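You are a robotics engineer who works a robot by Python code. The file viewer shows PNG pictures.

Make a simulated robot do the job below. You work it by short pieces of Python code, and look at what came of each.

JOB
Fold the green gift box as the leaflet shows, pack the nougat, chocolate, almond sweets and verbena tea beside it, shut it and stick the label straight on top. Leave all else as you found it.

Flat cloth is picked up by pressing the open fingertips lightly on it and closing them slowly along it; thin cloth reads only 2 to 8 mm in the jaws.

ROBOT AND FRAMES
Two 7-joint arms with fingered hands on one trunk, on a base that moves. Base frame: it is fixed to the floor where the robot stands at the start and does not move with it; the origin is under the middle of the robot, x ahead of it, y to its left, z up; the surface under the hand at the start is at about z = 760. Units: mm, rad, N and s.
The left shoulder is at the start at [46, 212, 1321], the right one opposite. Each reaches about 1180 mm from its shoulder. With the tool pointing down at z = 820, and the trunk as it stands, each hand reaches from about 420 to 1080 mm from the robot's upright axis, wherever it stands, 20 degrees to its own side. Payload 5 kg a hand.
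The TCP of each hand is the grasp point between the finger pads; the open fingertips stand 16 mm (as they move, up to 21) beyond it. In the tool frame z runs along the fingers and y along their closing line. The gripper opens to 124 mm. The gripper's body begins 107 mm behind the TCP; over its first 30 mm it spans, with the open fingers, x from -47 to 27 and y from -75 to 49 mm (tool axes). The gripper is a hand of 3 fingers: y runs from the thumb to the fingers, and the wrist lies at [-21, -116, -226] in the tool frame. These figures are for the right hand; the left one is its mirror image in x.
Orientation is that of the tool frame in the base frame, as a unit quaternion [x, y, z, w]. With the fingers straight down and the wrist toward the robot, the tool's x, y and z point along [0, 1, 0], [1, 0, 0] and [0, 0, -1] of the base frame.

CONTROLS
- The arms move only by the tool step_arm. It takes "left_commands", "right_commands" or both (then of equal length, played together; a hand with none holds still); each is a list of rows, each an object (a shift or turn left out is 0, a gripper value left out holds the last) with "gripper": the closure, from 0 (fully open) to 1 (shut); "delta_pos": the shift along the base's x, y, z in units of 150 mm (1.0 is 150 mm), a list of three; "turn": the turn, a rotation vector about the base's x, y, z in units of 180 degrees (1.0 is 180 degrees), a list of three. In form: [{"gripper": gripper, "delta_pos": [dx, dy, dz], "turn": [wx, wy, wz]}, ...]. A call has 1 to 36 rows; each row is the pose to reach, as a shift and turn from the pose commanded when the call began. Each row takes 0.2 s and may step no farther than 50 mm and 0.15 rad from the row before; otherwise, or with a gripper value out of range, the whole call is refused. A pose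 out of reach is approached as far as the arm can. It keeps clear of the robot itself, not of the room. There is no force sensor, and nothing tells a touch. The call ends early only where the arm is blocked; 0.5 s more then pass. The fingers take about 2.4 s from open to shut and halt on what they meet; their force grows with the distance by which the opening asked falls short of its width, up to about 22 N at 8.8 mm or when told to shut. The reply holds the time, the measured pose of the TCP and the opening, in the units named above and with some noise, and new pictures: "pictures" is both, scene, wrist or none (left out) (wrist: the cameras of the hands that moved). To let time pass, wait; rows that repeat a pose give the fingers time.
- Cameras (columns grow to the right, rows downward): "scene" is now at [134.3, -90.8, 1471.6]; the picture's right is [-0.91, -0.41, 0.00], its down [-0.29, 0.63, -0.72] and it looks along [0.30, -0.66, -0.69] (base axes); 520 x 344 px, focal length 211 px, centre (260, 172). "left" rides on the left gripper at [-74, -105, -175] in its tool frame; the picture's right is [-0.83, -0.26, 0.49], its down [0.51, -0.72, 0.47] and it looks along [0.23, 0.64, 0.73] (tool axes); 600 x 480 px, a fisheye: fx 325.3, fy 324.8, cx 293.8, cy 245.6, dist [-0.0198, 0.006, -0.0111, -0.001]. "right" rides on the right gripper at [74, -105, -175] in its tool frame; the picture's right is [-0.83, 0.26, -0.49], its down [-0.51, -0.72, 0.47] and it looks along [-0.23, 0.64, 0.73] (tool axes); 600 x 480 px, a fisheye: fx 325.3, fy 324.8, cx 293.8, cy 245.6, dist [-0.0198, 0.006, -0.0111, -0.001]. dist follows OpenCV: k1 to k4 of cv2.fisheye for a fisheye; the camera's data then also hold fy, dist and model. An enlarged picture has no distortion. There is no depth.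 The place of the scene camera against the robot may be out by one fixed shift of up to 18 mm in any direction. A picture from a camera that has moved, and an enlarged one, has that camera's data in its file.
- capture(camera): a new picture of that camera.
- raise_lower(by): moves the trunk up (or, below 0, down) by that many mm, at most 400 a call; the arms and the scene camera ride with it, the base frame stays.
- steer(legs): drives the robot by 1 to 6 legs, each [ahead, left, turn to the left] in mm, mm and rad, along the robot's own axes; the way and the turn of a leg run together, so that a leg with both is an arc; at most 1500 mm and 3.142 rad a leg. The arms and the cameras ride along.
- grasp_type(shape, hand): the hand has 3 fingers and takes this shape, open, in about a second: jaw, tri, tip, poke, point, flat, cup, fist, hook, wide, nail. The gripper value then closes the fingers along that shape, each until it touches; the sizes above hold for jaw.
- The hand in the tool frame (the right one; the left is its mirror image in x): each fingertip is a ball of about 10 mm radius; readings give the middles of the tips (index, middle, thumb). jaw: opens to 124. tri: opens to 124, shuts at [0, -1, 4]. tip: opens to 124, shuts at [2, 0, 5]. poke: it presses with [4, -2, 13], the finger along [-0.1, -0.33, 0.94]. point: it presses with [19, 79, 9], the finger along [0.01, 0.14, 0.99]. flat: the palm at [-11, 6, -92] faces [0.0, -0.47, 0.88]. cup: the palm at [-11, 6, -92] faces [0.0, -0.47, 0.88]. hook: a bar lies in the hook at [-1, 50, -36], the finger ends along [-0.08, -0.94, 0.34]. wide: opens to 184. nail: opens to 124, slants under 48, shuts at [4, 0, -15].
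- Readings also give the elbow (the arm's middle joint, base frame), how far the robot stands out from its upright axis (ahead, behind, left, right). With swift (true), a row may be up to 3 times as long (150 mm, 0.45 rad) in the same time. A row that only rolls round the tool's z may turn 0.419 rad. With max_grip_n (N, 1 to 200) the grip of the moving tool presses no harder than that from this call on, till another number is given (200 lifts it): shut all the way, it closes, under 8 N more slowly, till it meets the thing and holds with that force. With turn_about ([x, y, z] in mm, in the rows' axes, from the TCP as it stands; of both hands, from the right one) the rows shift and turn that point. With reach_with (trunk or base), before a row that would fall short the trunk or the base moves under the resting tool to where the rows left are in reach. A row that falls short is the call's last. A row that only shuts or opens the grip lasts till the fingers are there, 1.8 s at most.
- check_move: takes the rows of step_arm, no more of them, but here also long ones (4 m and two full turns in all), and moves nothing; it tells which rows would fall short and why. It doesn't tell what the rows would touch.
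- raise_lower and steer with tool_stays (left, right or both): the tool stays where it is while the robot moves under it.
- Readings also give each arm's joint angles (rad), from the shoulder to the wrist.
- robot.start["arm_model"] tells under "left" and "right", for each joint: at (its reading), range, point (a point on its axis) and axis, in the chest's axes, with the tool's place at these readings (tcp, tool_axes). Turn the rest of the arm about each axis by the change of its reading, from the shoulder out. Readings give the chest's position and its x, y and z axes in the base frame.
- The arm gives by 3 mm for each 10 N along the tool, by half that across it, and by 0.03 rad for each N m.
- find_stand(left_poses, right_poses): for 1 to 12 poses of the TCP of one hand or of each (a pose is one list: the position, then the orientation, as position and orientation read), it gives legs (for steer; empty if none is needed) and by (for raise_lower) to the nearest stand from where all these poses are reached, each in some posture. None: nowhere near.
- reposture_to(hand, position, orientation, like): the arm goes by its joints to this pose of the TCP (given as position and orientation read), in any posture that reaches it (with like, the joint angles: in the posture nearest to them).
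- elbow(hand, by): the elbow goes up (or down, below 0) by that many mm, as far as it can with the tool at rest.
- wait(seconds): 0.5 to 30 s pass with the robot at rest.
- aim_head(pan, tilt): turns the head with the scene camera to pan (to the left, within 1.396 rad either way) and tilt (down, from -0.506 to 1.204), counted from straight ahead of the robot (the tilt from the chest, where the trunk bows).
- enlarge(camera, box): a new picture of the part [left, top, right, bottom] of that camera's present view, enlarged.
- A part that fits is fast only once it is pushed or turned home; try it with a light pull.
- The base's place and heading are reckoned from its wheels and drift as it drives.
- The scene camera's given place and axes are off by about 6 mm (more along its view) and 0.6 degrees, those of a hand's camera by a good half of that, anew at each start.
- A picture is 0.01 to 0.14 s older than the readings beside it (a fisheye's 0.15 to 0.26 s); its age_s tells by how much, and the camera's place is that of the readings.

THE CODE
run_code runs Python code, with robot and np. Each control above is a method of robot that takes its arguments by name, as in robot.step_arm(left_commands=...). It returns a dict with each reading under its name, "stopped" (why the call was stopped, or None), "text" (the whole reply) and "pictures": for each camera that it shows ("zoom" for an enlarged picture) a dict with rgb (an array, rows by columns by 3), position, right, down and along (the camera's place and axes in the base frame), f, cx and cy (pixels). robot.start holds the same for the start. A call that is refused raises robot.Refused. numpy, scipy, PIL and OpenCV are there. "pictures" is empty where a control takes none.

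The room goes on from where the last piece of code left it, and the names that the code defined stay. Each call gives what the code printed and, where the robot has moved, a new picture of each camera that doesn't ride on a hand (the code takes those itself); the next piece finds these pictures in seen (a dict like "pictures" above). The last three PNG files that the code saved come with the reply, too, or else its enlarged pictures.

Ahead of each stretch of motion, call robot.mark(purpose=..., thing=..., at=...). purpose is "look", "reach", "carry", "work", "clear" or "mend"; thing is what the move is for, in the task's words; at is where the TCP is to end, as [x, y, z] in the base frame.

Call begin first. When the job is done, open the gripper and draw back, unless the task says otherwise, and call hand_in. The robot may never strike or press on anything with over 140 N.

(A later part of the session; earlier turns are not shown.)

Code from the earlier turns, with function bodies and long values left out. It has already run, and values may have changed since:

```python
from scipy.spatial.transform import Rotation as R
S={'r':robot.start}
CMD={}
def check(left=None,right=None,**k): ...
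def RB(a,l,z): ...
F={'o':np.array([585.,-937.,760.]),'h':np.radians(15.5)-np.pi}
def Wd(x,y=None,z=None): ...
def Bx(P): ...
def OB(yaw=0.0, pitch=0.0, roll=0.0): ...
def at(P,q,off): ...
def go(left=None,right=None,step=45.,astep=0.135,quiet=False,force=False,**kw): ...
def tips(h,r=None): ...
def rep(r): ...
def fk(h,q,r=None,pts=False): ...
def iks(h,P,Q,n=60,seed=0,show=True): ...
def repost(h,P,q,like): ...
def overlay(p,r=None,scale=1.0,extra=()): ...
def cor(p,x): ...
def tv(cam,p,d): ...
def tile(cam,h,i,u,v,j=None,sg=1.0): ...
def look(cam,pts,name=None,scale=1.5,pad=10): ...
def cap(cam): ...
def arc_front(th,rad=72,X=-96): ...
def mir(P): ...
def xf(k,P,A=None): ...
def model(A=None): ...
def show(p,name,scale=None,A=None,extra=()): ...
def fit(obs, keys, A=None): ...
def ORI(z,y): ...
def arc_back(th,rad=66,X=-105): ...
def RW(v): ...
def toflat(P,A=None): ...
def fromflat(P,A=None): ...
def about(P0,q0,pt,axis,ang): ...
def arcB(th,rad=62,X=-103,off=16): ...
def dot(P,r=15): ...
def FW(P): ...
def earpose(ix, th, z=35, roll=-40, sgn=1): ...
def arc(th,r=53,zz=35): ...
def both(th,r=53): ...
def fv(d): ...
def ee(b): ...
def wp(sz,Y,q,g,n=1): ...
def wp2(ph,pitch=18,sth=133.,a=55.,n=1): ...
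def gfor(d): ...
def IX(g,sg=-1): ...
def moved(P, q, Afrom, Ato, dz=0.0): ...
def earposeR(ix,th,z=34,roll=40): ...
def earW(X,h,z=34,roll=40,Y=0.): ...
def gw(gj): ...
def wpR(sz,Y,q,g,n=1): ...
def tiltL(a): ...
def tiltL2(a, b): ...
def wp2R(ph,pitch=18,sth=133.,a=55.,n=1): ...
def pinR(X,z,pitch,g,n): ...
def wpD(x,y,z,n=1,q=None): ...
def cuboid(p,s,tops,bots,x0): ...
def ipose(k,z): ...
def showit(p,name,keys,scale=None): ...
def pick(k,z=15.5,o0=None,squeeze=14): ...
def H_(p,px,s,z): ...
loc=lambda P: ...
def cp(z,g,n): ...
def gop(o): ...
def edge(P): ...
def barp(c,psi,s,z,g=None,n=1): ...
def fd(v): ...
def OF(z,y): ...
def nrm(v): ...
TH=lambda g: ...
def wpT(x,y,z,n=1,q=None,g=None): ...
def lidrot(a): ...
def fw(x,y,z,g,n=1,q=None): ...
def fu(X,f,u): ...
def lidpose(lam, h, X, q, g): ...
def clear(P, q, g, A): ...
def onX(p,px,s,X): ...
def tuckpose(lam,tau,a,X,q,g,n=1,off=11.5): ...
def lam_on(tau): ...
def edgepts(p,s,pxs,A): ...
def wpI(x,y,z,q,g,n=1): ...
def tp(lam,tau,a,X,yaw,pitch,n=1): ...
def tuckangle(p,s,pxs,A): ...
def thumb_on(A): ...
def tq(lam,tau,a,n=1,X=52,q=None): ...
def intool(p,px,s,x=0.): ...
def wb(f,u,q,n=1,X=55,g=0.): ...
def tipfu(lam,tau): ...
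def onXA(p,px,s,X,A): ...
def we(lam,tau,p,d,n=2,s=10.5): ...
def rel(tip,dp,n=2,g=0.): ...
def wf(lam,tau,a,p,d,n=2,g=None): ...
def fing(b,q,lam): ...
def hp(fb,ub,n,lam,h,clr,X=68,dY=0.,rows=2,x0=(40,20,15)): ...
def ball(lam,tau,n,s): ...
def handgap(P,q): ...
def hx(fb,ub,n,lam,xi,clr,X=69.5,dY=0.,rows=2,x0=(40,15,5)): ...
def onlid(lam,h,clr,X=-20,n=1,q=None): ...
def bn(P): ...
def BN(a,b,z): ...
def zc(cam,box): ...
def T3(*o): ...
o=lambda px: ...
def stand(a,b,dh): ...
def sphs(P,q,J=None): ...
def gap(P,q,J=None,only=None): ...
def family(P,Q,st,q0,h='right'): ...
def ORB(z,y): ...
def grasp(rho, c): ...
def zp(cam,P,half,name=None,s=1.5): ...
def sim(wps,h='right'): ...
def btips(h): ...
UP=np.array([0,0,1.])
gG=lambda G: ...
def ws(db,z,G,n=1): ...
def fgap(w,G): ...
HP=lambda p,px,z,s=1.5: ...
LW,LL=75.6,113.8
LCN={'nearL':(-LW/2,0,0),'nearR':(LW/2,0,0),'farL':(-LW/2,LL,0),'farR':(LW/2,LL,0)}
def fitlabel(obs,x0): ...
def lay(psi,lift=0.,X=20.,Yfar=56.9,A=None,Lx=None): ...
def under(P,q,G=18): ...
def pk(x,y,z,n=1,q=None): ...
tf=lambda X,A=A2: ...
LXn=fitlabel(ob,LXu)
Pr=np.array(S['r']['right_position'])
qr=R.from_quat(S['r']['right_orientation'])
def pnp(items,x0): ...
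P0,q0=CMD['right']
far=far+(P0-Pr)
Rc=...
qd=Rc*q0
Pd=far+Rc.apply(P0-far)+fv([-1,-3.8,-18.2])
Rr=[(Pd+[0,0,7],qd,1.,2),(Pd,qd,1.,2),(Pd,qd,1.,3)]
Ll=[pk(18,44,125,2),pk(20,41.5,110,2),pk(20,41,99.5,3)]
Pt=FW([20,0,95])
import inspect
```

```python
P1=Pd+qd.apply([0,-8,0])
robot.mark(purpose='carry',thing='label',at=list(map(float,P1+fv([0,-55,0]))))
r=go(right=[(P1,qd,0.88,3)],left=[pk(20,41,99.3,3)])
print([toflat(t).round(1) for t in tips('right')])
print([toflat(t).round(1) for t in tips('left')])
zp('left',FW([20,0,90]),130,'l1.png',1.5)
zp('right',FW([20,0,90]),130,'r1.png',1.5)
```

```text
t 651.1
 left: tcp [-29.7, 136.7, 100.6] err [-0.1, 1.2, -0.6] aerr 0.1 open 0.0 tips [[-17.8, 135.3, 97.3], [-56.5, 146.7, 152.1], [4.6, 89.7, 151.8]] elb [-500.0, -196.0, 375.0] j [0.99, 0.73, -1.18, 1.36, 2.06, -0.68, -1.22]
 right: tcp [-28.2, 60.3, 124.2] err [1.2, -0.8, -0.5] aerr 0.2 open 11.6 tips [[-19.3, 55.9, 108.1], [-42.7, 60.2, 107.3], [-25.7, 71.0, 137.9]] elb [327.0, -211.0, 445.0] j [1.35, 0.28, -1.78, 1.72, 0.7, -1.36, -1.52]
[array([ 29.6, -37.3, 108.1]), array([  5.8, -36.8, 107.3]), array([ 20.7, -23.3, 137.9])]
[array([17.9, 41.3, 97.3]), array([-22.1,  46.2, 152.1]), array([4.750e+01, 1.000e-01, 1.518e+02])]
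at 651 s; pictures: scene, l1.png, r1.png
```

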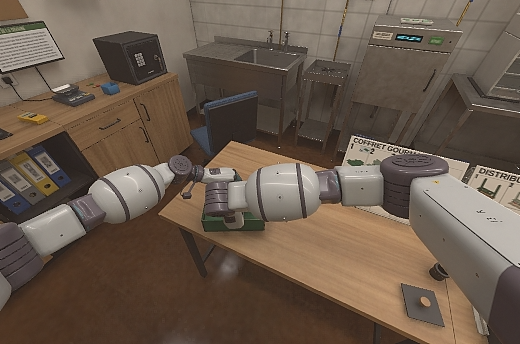

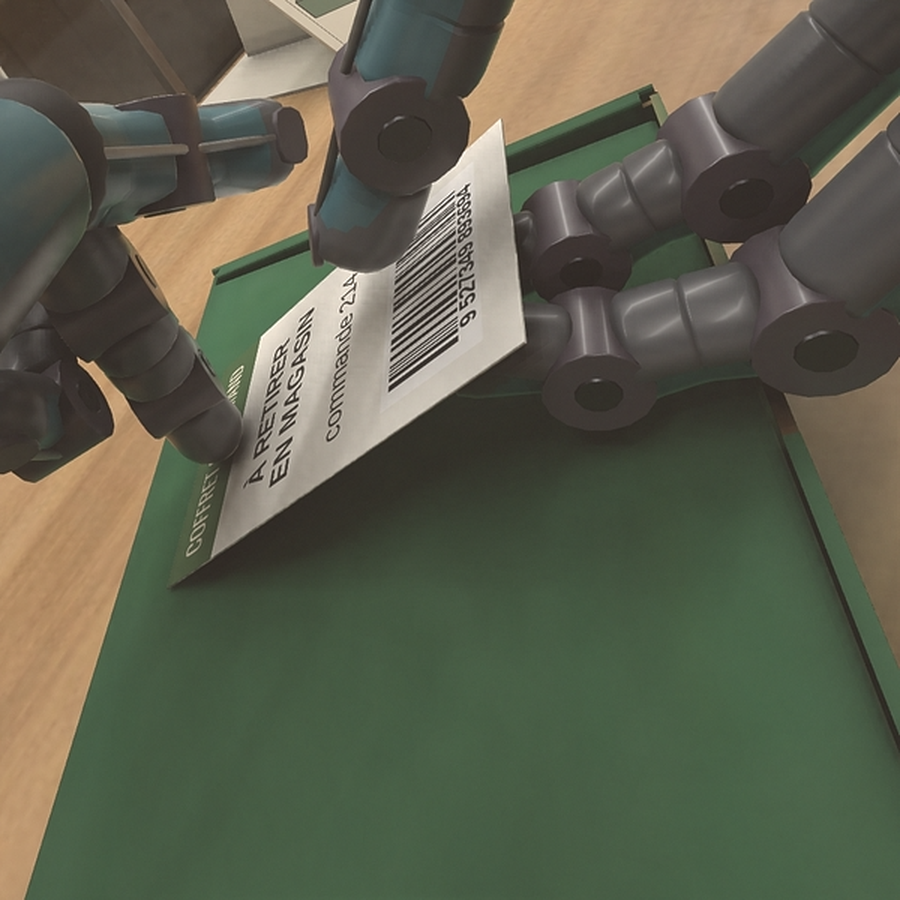

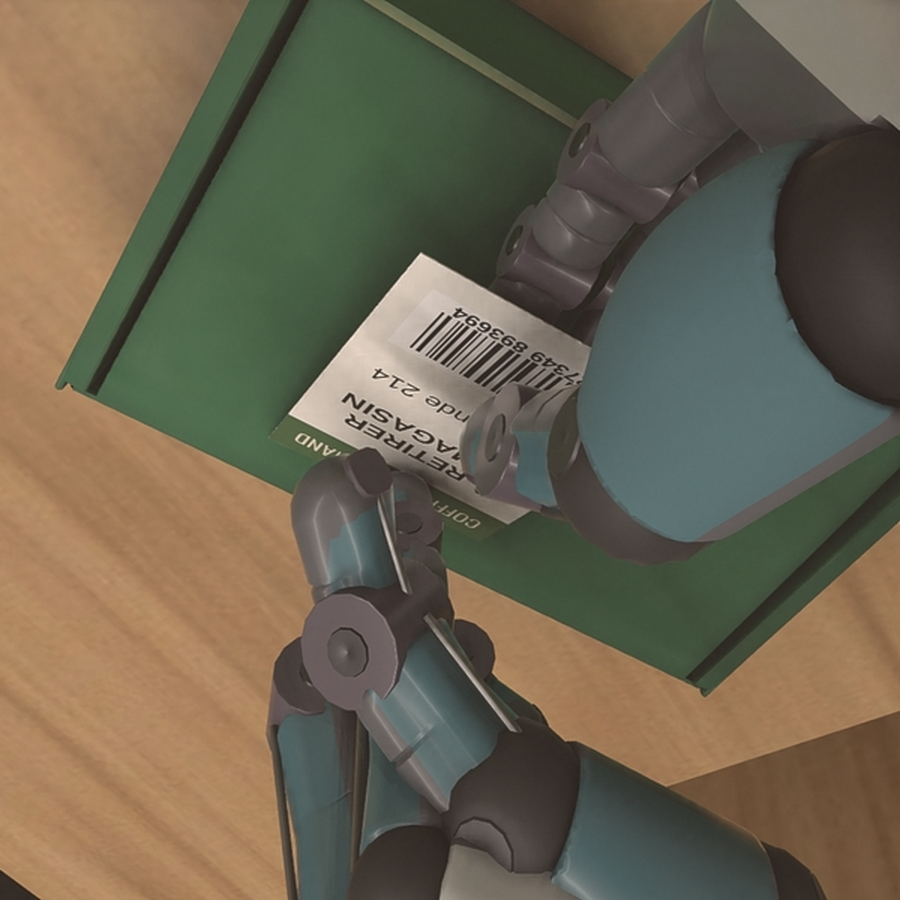

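```python
r=go(right=[(P1+fv([0,-17,0]),qd,0.88,2),(P1+fv([0,-32,1]),qd,0.88,2),(P1+fv([0,-55,4]),qd,0.88,2)],
     left=[pk(20,41,97.3,2),pk(20,41,95.3,2),pk(20,41,91.0,2)])
print([toflat(t).round(1) for t in tips('right')])
print([toflat(t).round(1) for t in tips('left')])
zp('left',FW([20,0,90]),130,'l1.png',1.5)
zp('right',FW([20,0,90]),130,'r1.png',1.5)
```

```text
t 653.1
 left: tcp [-29.1, 137.7, 92.6] err [0.5, 2.2, -0.3] aerr 0.3 open 0.0 tips [[-17.7, 136.0, 91.6], [-56.0, 147.8, 144.1], [5.1, 90.8, 143.9]] elb [-494.0, -198.0, 372.0] j [0.97, 0.72, -1.17, 1.35, 2.06, -0.68, -1.24]
 right: tcp [-37.4, 8.4, 128.2] err [1.2, 1.6, -0.5] aerr 0.4 open 13.7 tips [[-28.6, 3.8, 111.0], [-52.7, 8.1, 110.2], [-35.6, 20.3, 142.9]] elb [332.0, -221.0, 435.0] j [1.33, 0.29, -1.79, 1.85, 0.66, -1.43, -1.44]
[array([ 28.9, -90.2, 111. ]), array([  4.5, -89.9, 110.2]), array([ 19.3, -75. , 142.9])]
[array([17.9, 42. , 91.6]), array([-21.8,  47.4, 144.1]), array([ 47.8,   1.2, 143.9])]
at 653 s; pictures: scene, l1.png, r1.png
```

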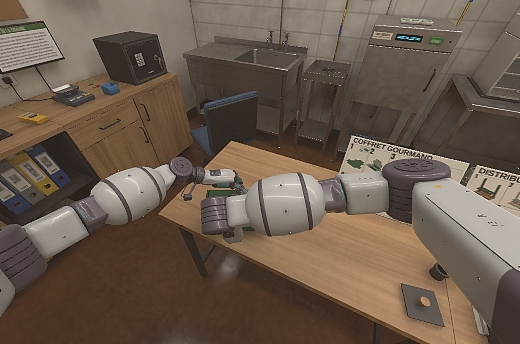

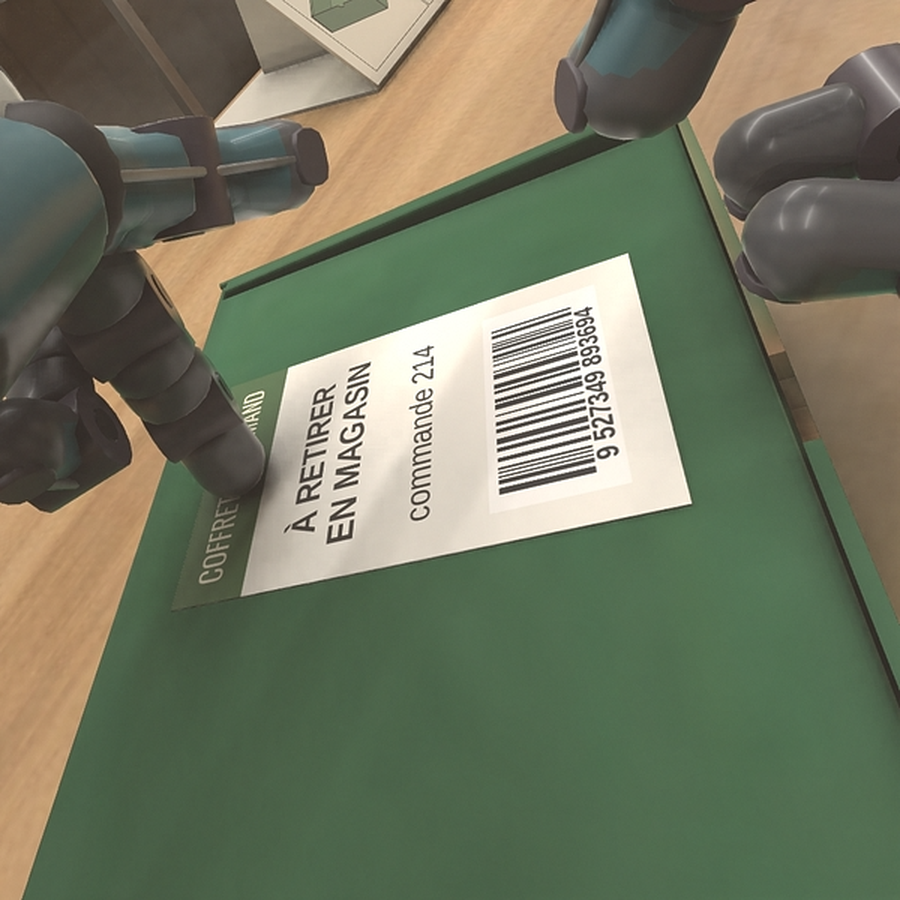

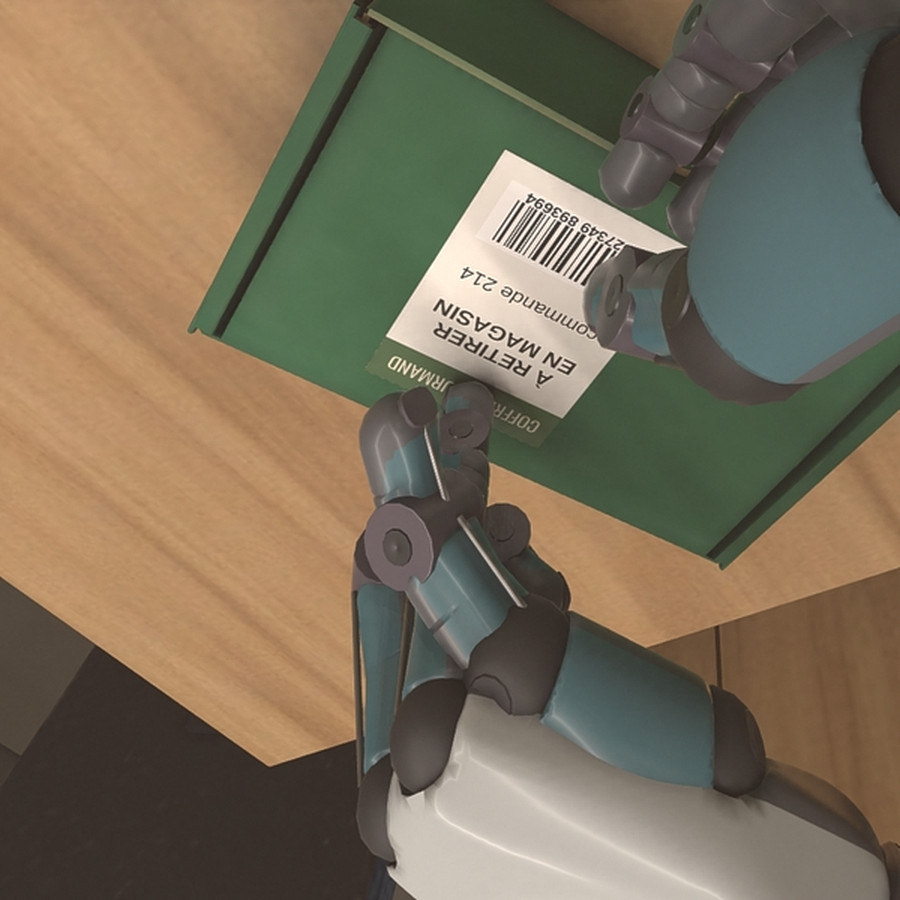

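```python
print(LCN)
zr=zp('right',FW([10,0,85]),130,'r1.png',2)
zl=zp('left',FW([10,0,85]),200,'l1.png',2)
```

```text
{'nearL': (-37.8, 0, 0), 'nearR': (37.8, 0, 0), 'farL': (-37.8, 113.8, 0), 'farR': (37.8, 113.8, 0), 'hdrL': (-37.8, 94.3, 0), 'hdrR': (37.8, 94.3, 0)}
at 653 s; pictures: r1.png, l1.png
```

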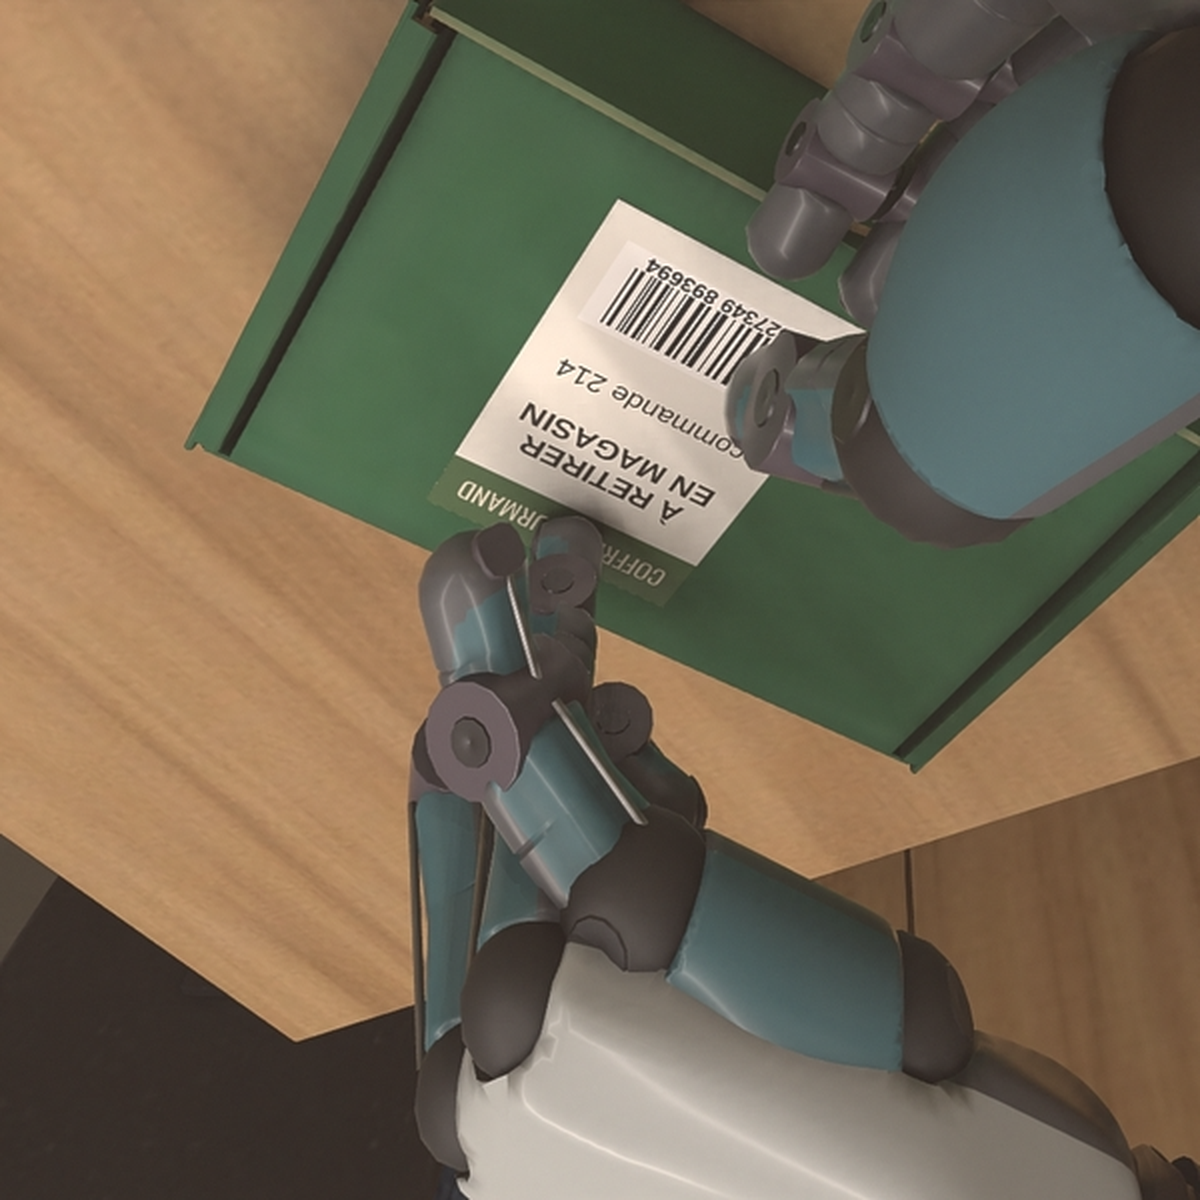

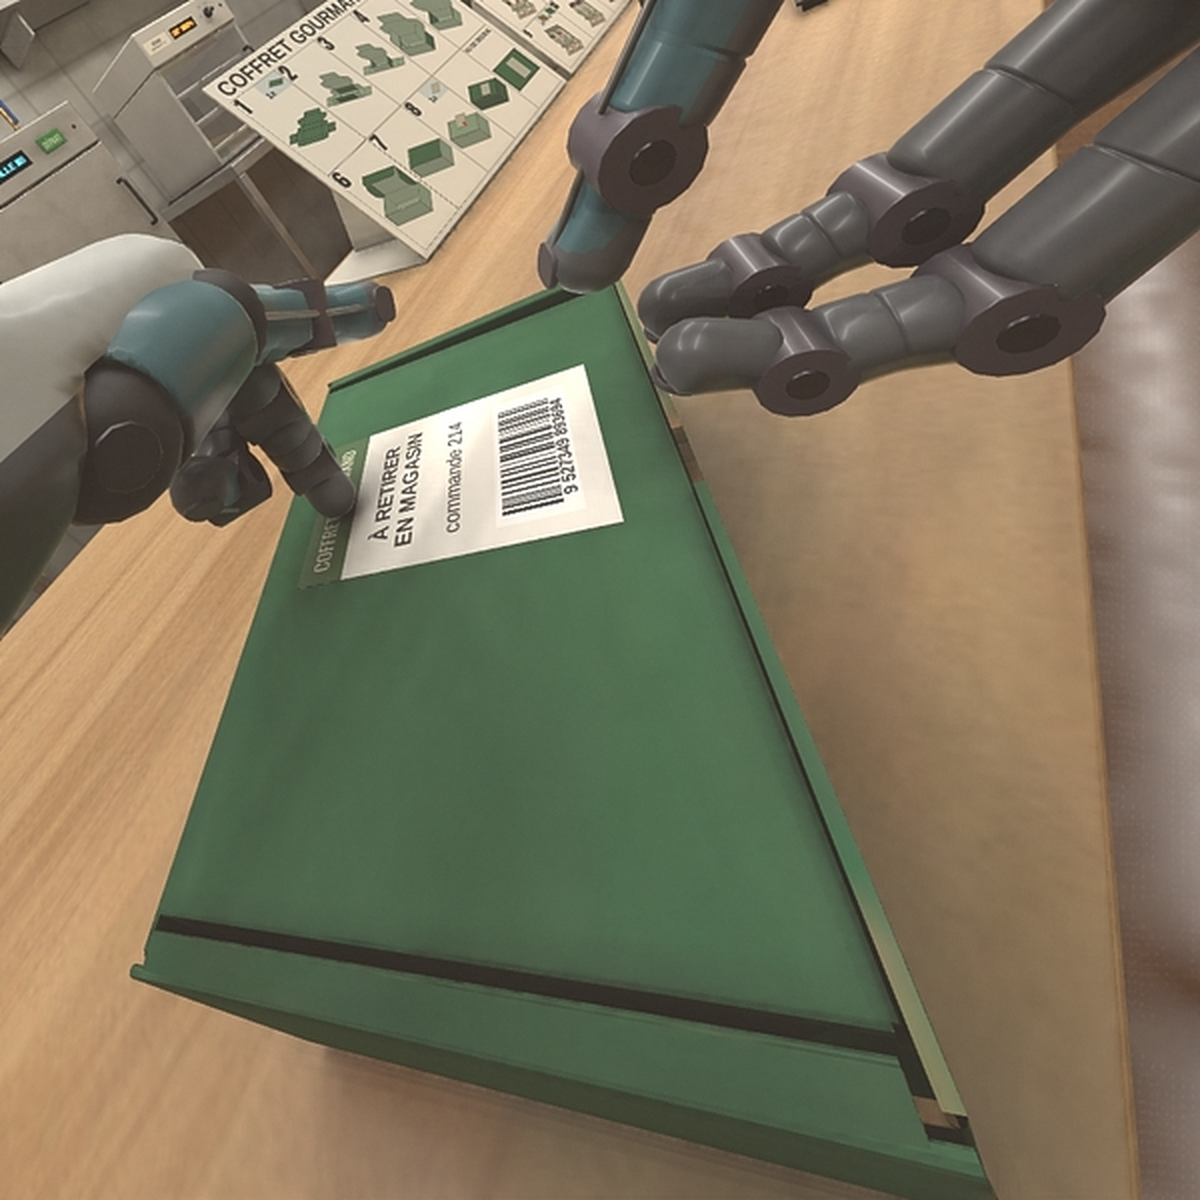

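```python
def onlid(p,px,s=2,dz=0.):
    z=82.
    for _ in range(4):
        X=toflat(Bx(HP(p,px,760+z+(F.get('z',760)-760 if 'z' in F else 0),s))); z=84.5-(75.5-X[1])*0.045+dz
    return X.round(1)
print(F)
R_={'lidBR':(231,455),'lidBL':(893,753),'lidFR':(455,33),'nearR':(619,200),'hdrR':(456,455),'hdrL':(697,565),'farR':(428,498),'farL':(663,607),'nearmid':(864,328)}
for k,v in R_.items(): print('R',k,onlid(zr,v))
L_={'lidBL':(161,914),'lidFL':(895,1024),'lidBR':(333,392),'nearR':(583,365),'nearL':(624,522),'hdrR':(369,436),'hdrL':(341,580),'farL':(298,588)}
for k,v in L_.items(): print('L',k,onlid(zl,v))
```

```text
{'o': array([ 584.39182744, -945.62441258,  760.        ]), 'h': np.float64(-2.8859019181726238)}
R lidBR [108.3  64.4  84. ]
R lidBL [-107.5   63.5   84. ]
R lidFR [110.2 -78.   77.6]
R nearR [ 58.5 -60.8  78.4]
R hdrR [57.5 31.3 82.5]
R hdrL [-16.8  29.8  82.4]
R farR [57.5 49.1 83.3]
R farL [-16.8  49.1  83.3]
R nearmid [-11.4 -62.4  78.3]
L lidBL [-109.3   70.    84.3]
L lidFL [-107.5  -74.8   77.7]
L lidBR [105.8  69.3  84.2]
L nearR [ 60.4 -55.2  78.6]
L nearL [-15.2 -56.3  78.6]
L hdrR [58.  38.3 82.8]
L hdrL [-17.4  36.3  82.7]
L farL [-17.5  55.   83.6]
at 653 s; pictures: none, as the robot has not moved
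```

```python
print(S['r']['robot x, y, heading'])
hd=S['r']['robot x, y, heading'][2]
Rh=R.from_rotvec([0,0,hd])
print('right tool axes in robot frame',(Rh.inv()*qd).as_matrix().round(2))
print('right pos in robot frame',Rh.inv().apply(CMD['right'][0]-[*S['r']['robot x, y, heading'][:2],0]).round())
print('left tool axes in robot frame',(Rh.inv()*CMD['left'][1]).as_matrix().round(2))
print('left pos in robot frame',Rh.inv().apply(CMD['left'][0]-[*S['r']['robot x, y, heading'][:2],0]).round())
print(S['r']['text'])
```

```text
[1169.1, -853.8, -3.079]
right tool axes in robot frame [[ 0.01 -0.45  0.89]
 [-1.   -0.02  0.  ]
 [ 0.02 -0.89 -0.45]]
right pos in robot frame [589.  94. 889.]
left tool axes in robot frame [[ 0.94  0.31  0.13]
 [ 0.33 -0.87 -0.35]
 [ 0.    0.37 -0.93]]
left pos in robot frame [717. 110. 853.]
time: 653.1
left_position: [458.5, -1008.6, 852.6]
left_orientation: [-0.197, 0.961, 0.189, -0.037]
left_opening: 0.0
left_shape: poke
left_fingertips: [[-3.4, 9.8, 5.1], [13.8, -3.8, -57.2], [-51.6, 44.2, -37.2]]
left_joint angles: [0.974, 0.721, -1.169, 1.349, 2.059, -0.684, -1.236]
left_elbow: [901.2, -1373.3, 1132.5]
right_position: [585.7, -983.9, 888.2]
right_orientation: [0.577, 0.626, -0.378, -0.363]
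right_opening: 13.7
right_shape: jaw
right_fingertips: [[9.1, 16.8, 5.2], [-15.3, 17.2, 5.2], [-0.2, -18.5, 4.1]]
right_joint angles: [1.326, 0.293, -1.794, 1.847, 0.661, -1.433, -1.435]
right_elbow: [714.1, -568.2, 1195.4]
left joints allow a turn about the tool's z of: [2.269, -0.349]
right joints allow a turn about the tool's z of: [2.443, -1.92]
trunk travel left (down, up): [-560.0, 3.0]
robot x, y, heading: [1169.1, -853.8, -3.079]
stands out: [760.0, 260.0, 594.0, 389.0]
chest position: [1183.4, -856.3, 1378.2]
chest axes: [[-0.9893, -0.061, -0.1327], [0.0615, -0.9981, 0.0001], [-0.1324, -0.008, 0.9912]]
head pan, tilt: [0.0, 0.749]
at 653 s; pictures: none, as the robot has not moved
```

```python
qRe=R.from_rotvec([0,0,np.radians(30)])*qd
wR=[(CMD['right'][0]+fv([18,-14,38]),qd,0.85,1),(RB(570,10,975),R.from_rotvec([0,0,np.radians(6)])*qd,0.6,2),(RB(560,-110,1030),R.from_rotvec([0,0,np.radians(18)])*qd,0.3,3),(RB(555,-230,1060),qRe,0.,3)]
wL=[pk(20,41,88.5,1),pk(20,38,100,2),pk(20,3,99,3),pk(20,0,86.5,3)]
check(right=wR,left=wL)
robot.mark(purpose='work',thing='label',at=list(map(float,wL[-1][0])))
r=go(right=wR,left=wL)
print([toflat(t).round(1) for t in tips('left')])
zl=zp('left',FW([10,0,85]),200,'l1.png',1.5)
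zr=zp('right',FW([10,0,85]),110,'r1.png',1.5)
zs=zp('scene',FW([10,0,85]),45,'s1.png',2)
```

```text
every row is in reach
left fingertips at the last pose, as now bent (base frame): [[498.0, -994.0, 846.0], [498.0, -1033.0, 899.0], [537.0, -959.0, 899.0]]
right fingertips at the last pose, as now bent (base frame): [[598.0, -649.0, 1042.0], [611.0, -669.0, 1042.0], [591.0, -665.0, 1074.0]]
t 655.5
 left: tcp [-36.2, 95.9, 91.3] err [0.1, 0.8, 2.9] aerr 0.5 open 0.0 tips [[-23.1, 94.4, 89.2], [-63.3, 106.0, 142.7], [-2.4, 48.9, 142.7]] elb [-524.0, -221.0, 378.0] j [0.93, 0.78, -1.19, 1.48, 2.03, -0.62, -1.19]
 right: tcp [273.3, -88.1, 302.9] err [0.1, 0.3, 2.9] aerr 0.1 open 109.7 tips [[290.7, -106.9, 245.1], [267.4, -116.2, 243.7], [260.0, -58.4, 359.4]] elb [618.0, -533.0, 599.0] j [1.66, 1.25, -1.82, 2.33, 1.06, -1.0, -2.48]
[array([19.5,  0.1, 89.2]), array([-22.1,   4.9, 142.7]), array([ 47.4, -41.4, 142.7])]
at 656 s; pictures: scene, l1.png, r1.png, s1.png
```

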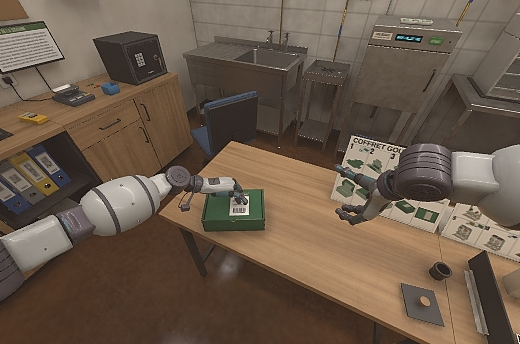

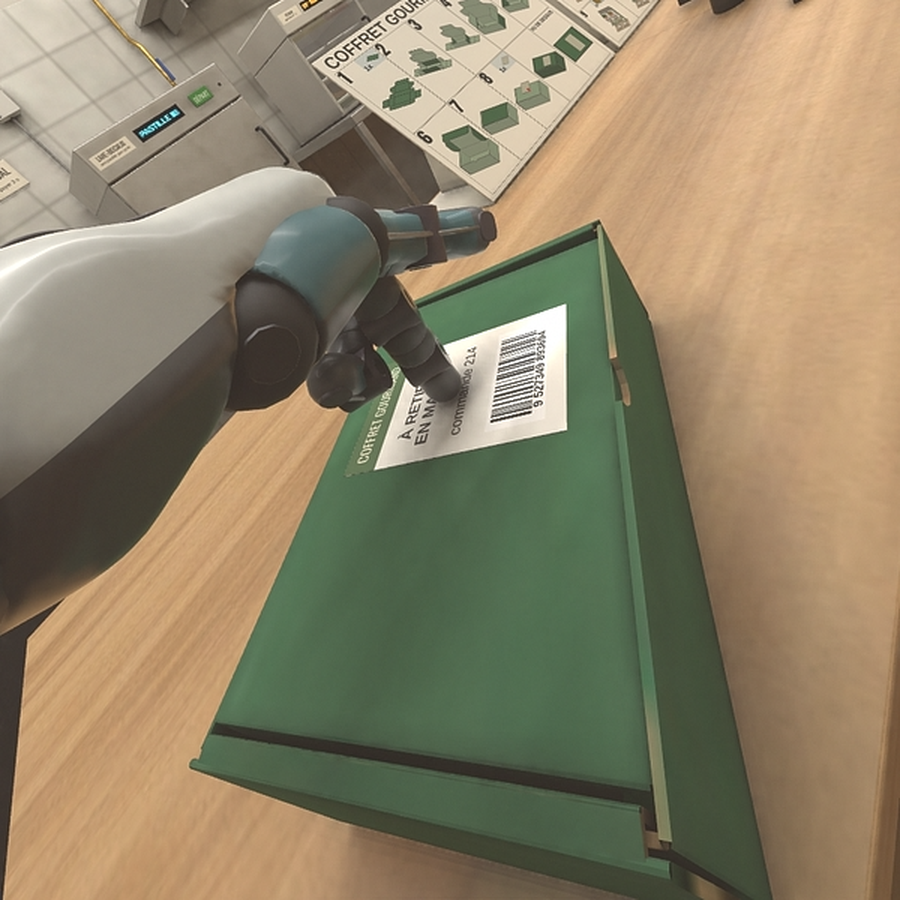

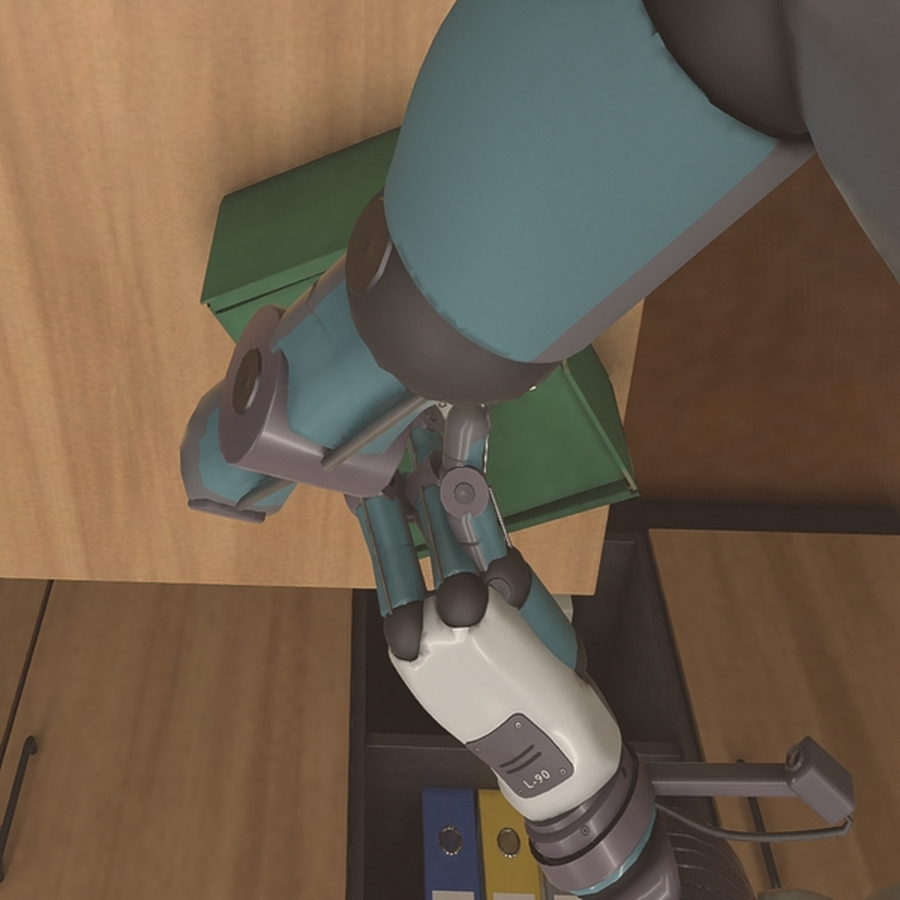

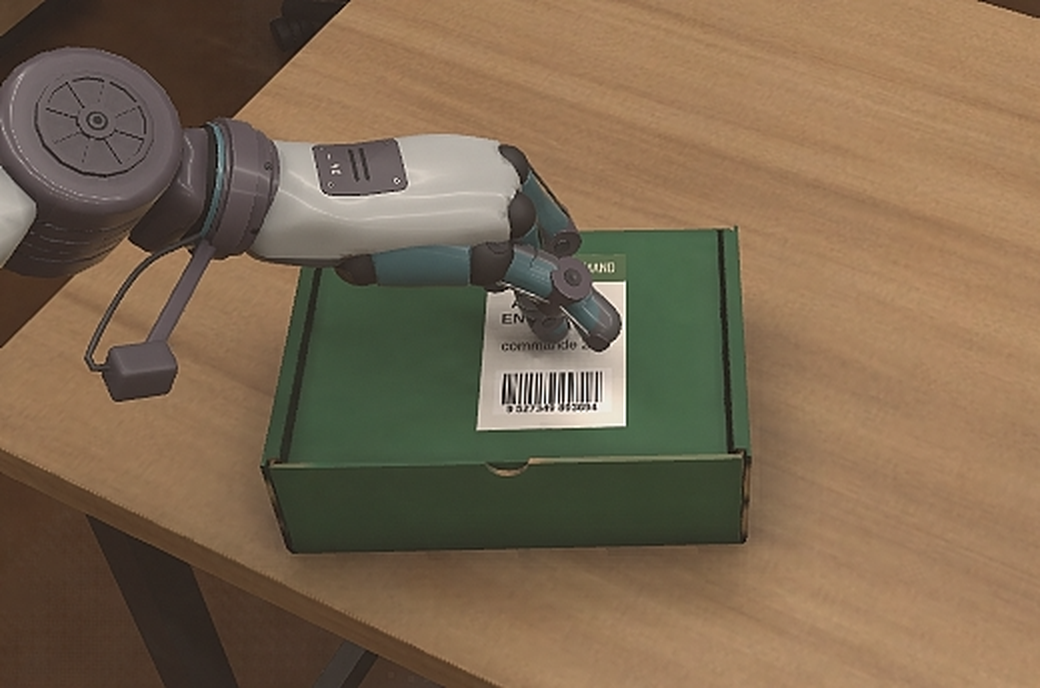

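```python
r=go(left=[pk(20,0,83,2),pk(20,0,83,2)])
print([toflat(t).round(1) for t in tips('left')], r['left_fingertips'], r['right_position'], CMD['right'][0])
zl=zp('left',FW([10,0,85]),200,'l1.png',1.5)
zs=zp('scene',FW([10,0,85]),45,'s1.png',2)
```

```text
t 657.0
 left: tcp [-32.7, 98.3, 92.2] err [3.7, 3.2, 7.3] aerr 0.8 open 0.0 tips [[-25.6, 96.2, 89.3], [-60.1, 108.3, 143.4], [1.3, 50.6, 142.5]] elb [-523.0, -217.0, 373.0] j [0.93, 0.78, -1.18, 1.47, 2.04, -0.62, -1.2]
 right: tcp [274.9, -88.2, 300.9] err [1.7, 0.2, 0.9] aerr 0.1 open 119.0 tips [[293.3, -111.0, 235.8], [270.3, -119.0, 234.3], [263.4, -56.1, 365.6]] elb [618.0, -529.0, 597.0] j [1.66, 1.25, -1.82, 2.33, 1.06, -1.0, -2.47]
[array([16.7,  1.4, 89.3]), array([-19.3,   7.7, 143.4]), array([ 50.7, -39. , 142.5])] [[-3.1, 5.1, 5.3], [13.8, -3.8, -57.2], [-52.2, 44.0, -35.9]] [600.2, -657.4, 1060.9] [ 600.79993401 -658.96664815 1060.        ]
at 657 s; pictures: scene, l1.png, s1.png
```

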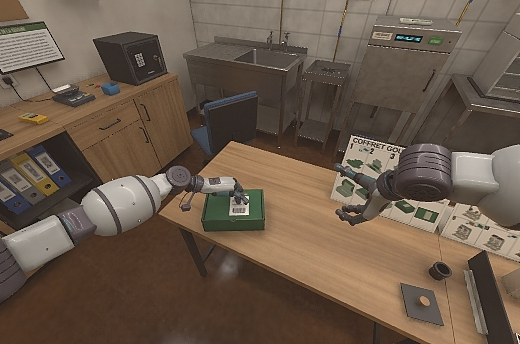

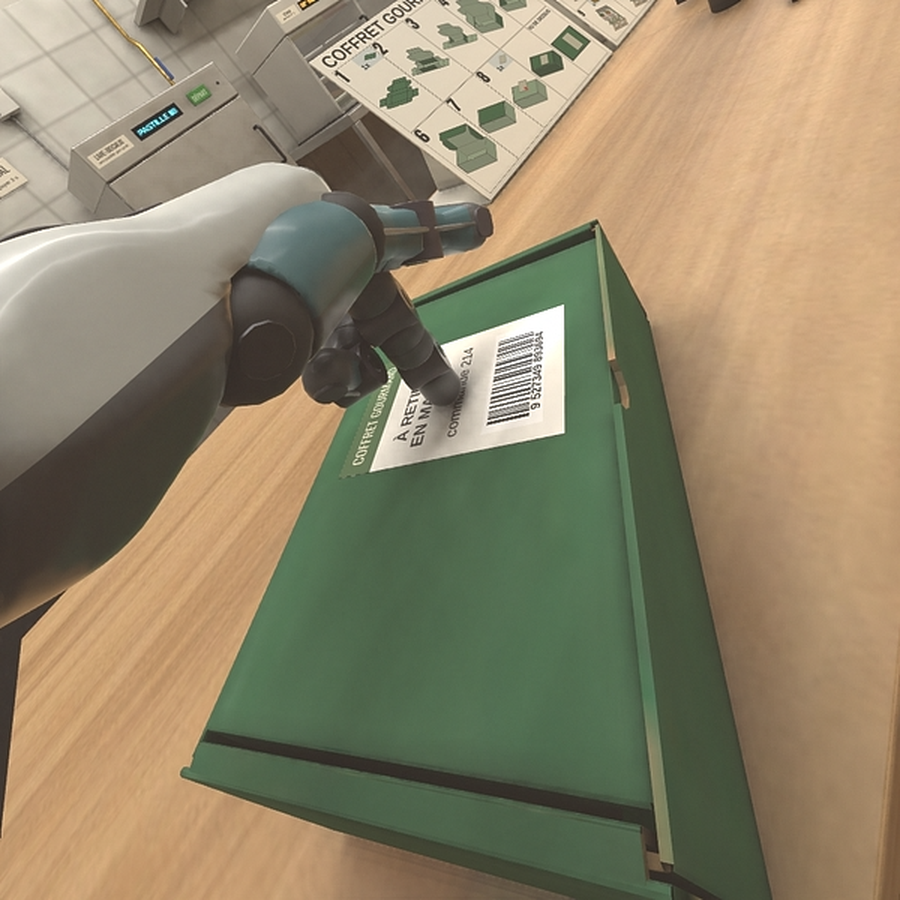

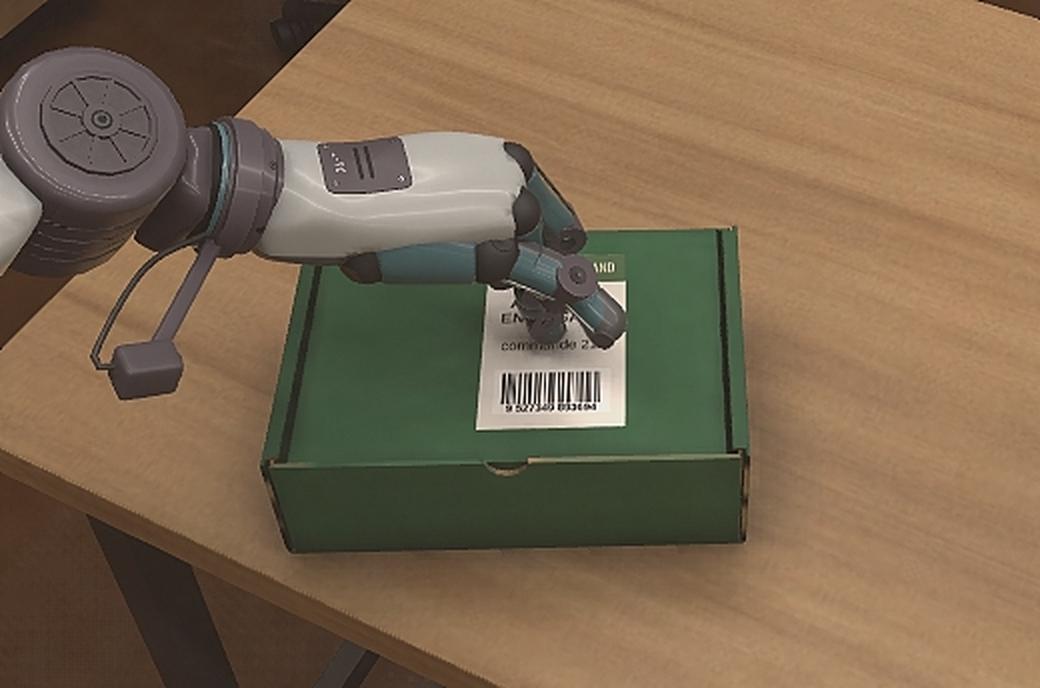

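```python
lz=lambda Y: 84.5-(75.5-Y)*0.045
w=[]; prev=(20,0)
for X,Y in [(-2,-42),(45,-42),(45,43),(-2,43)]:
    w+=[pk(prev[0],prev[1],lz(prev[1])+17,1),pk(X,Y,lz(Y)+17,2),pk(X,Y,lz(Y)+4.5,2),pk(X,Y,lz(Y)+4.5,2)]; prev=(X,Y)
robot.mark(purpose='work',thing='label',at=list(map(float,w[-1][0])))
r=go(left=w)
print([toflat(t).round(1) for t in tips('left')], r['left_fingertips'])
zl=zp('left',FW([10,0,85]),200,'l1.png',1.5)
zs0=zp('scene',FW([10,0,85]),45,'s1.png',2)
```

```text
t 663.1
 left: tcp [-50.7, 143.3, 93.0] err [0.3, 2.2, 3.6] aerr 0.3 open 0.0 tips [[-40.6, 141.2, 91.0], [-77.6, 153.3, 144.5], [-16.6, 96.5, 143.3]] elb [-506.0, -202.0, 371.0] j [0.96, 0.74, -1.14, 1.33, 2.08, -0.72, -1.27]
 right: tcp [274.6, -87.7, 300.9] err [1.4, 0.7, 0.9] aerr 0.1 open 119.0 tips [[293.0, -110.5, 235.8], [270.0, -118.5, 234.3], [263.1, -55.6, 365.6]] elb [618.0, -529.0, 597.0] j [1.66, 1.25, -1.82, 2.33, 1.06, -1.0, -2.47]
[array([-5.5, 43.4, 91. ]), array([-44. ,  49.2, 144.5]), array([ 25.5,   3.3, 143.3])] [[-3.5, 8.2, 5.5], [13.8, -3.8, -57.2], [-51.3, 43.9, -36.3]]
at 663 s; pictures: scene, l1.png, s1.png
```

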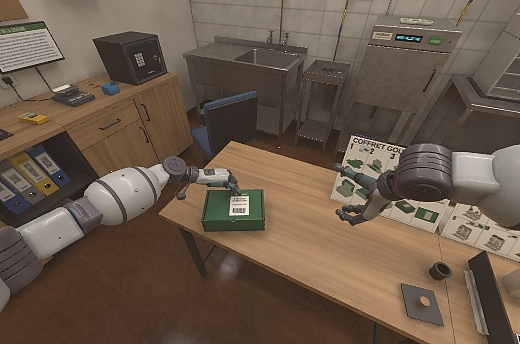

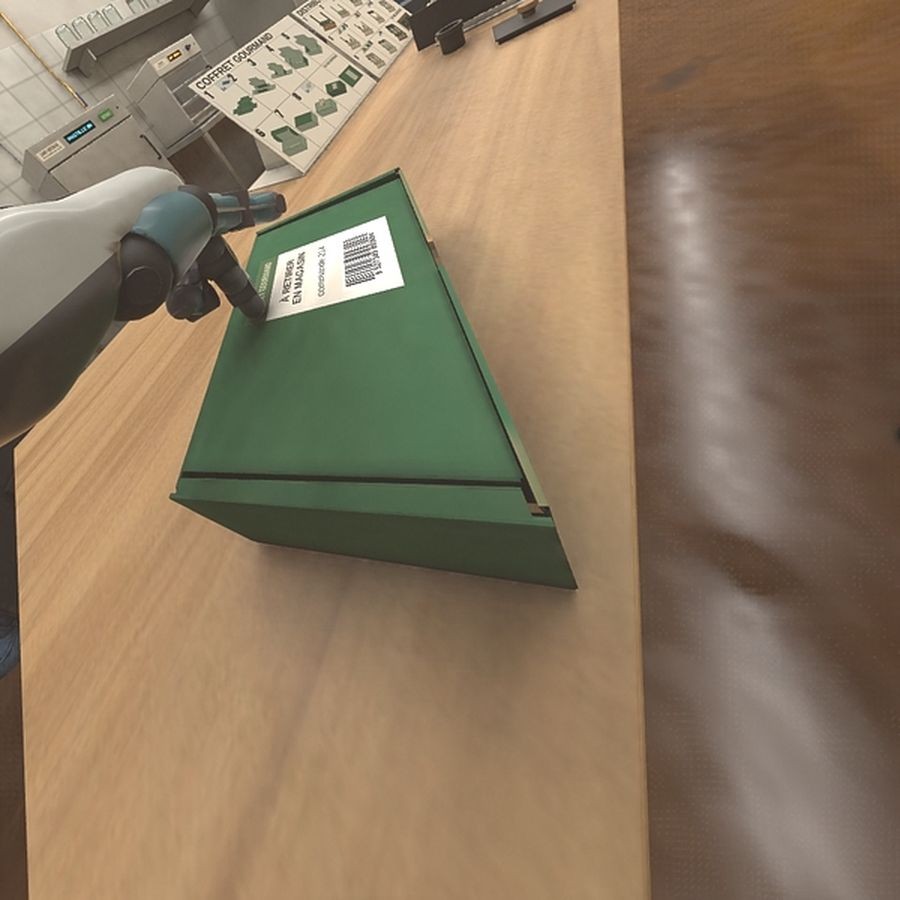

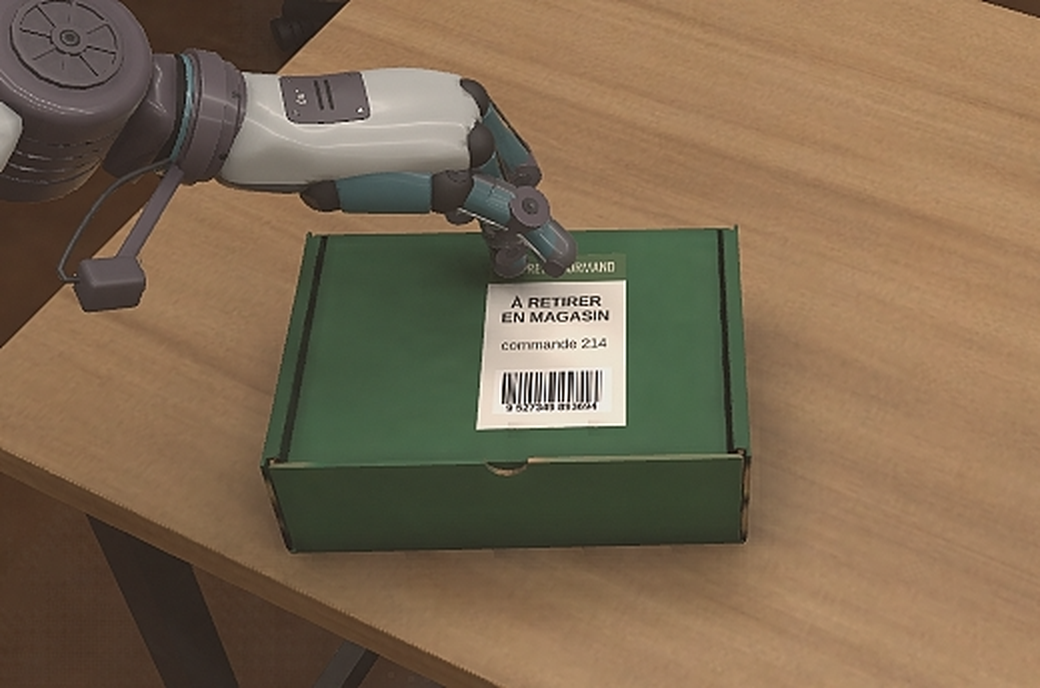

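```python
robot.mark(purpose='work',thing='label',at=list(map(float,pk(14,43,90.8)[0])))
r=go(left=[pk(-2,43,90.8,1),pk(14,43,90.8,3)])
print([toflat(t).round(1) for t in tips('left')], r['left_fingertips'])
zl=zp('left',FW([10,0,85]),130,'l1.png',1.5)
zs1=zp('scene',FW([10,0,85]),45,'s1.png',2)
```

```text
t 664.4
 left: tcp [-34.6, 141.5, 96.0] err [0.6, 3.1, 3.3] aerr 0.2 open 0.0 tips [[-35.1, 132.2, 92.1], [-61.4, 151.7, 147.5], [-0.5, 92.2, 146.6]] elb [-500.0, -200.0, 375.0] j [0.97, 0.72, -1.15, 1.34, 2.05, -0.7, -1.24]
 right: tcp [273.0, -88.0, 301.8] err [-0.1, 0.3, 1.8] aerr 0.2 open 119.0 tips [[291.6, -110.9, 236.7], [268.5, -118.9, 235.2], [261.5, -55.8, 366.4]] elb [618.0, -529.0, 597.0] j [1.66, 1.25, -1.82, 2.33, 1.06, -1.0, -2.47]
[array([ 1.4, 35.4, 92.1]), array([-27.8,  50.3, 147.5]), array([ 42.1,   1.7, 146.6])] [[-9.2, -3.2, 2.9], [13.8, -3.8, -57.2], [-53.9, 43.6, -36.8]]
at 664 s; pictures: scene, l1.png, s1.png
```

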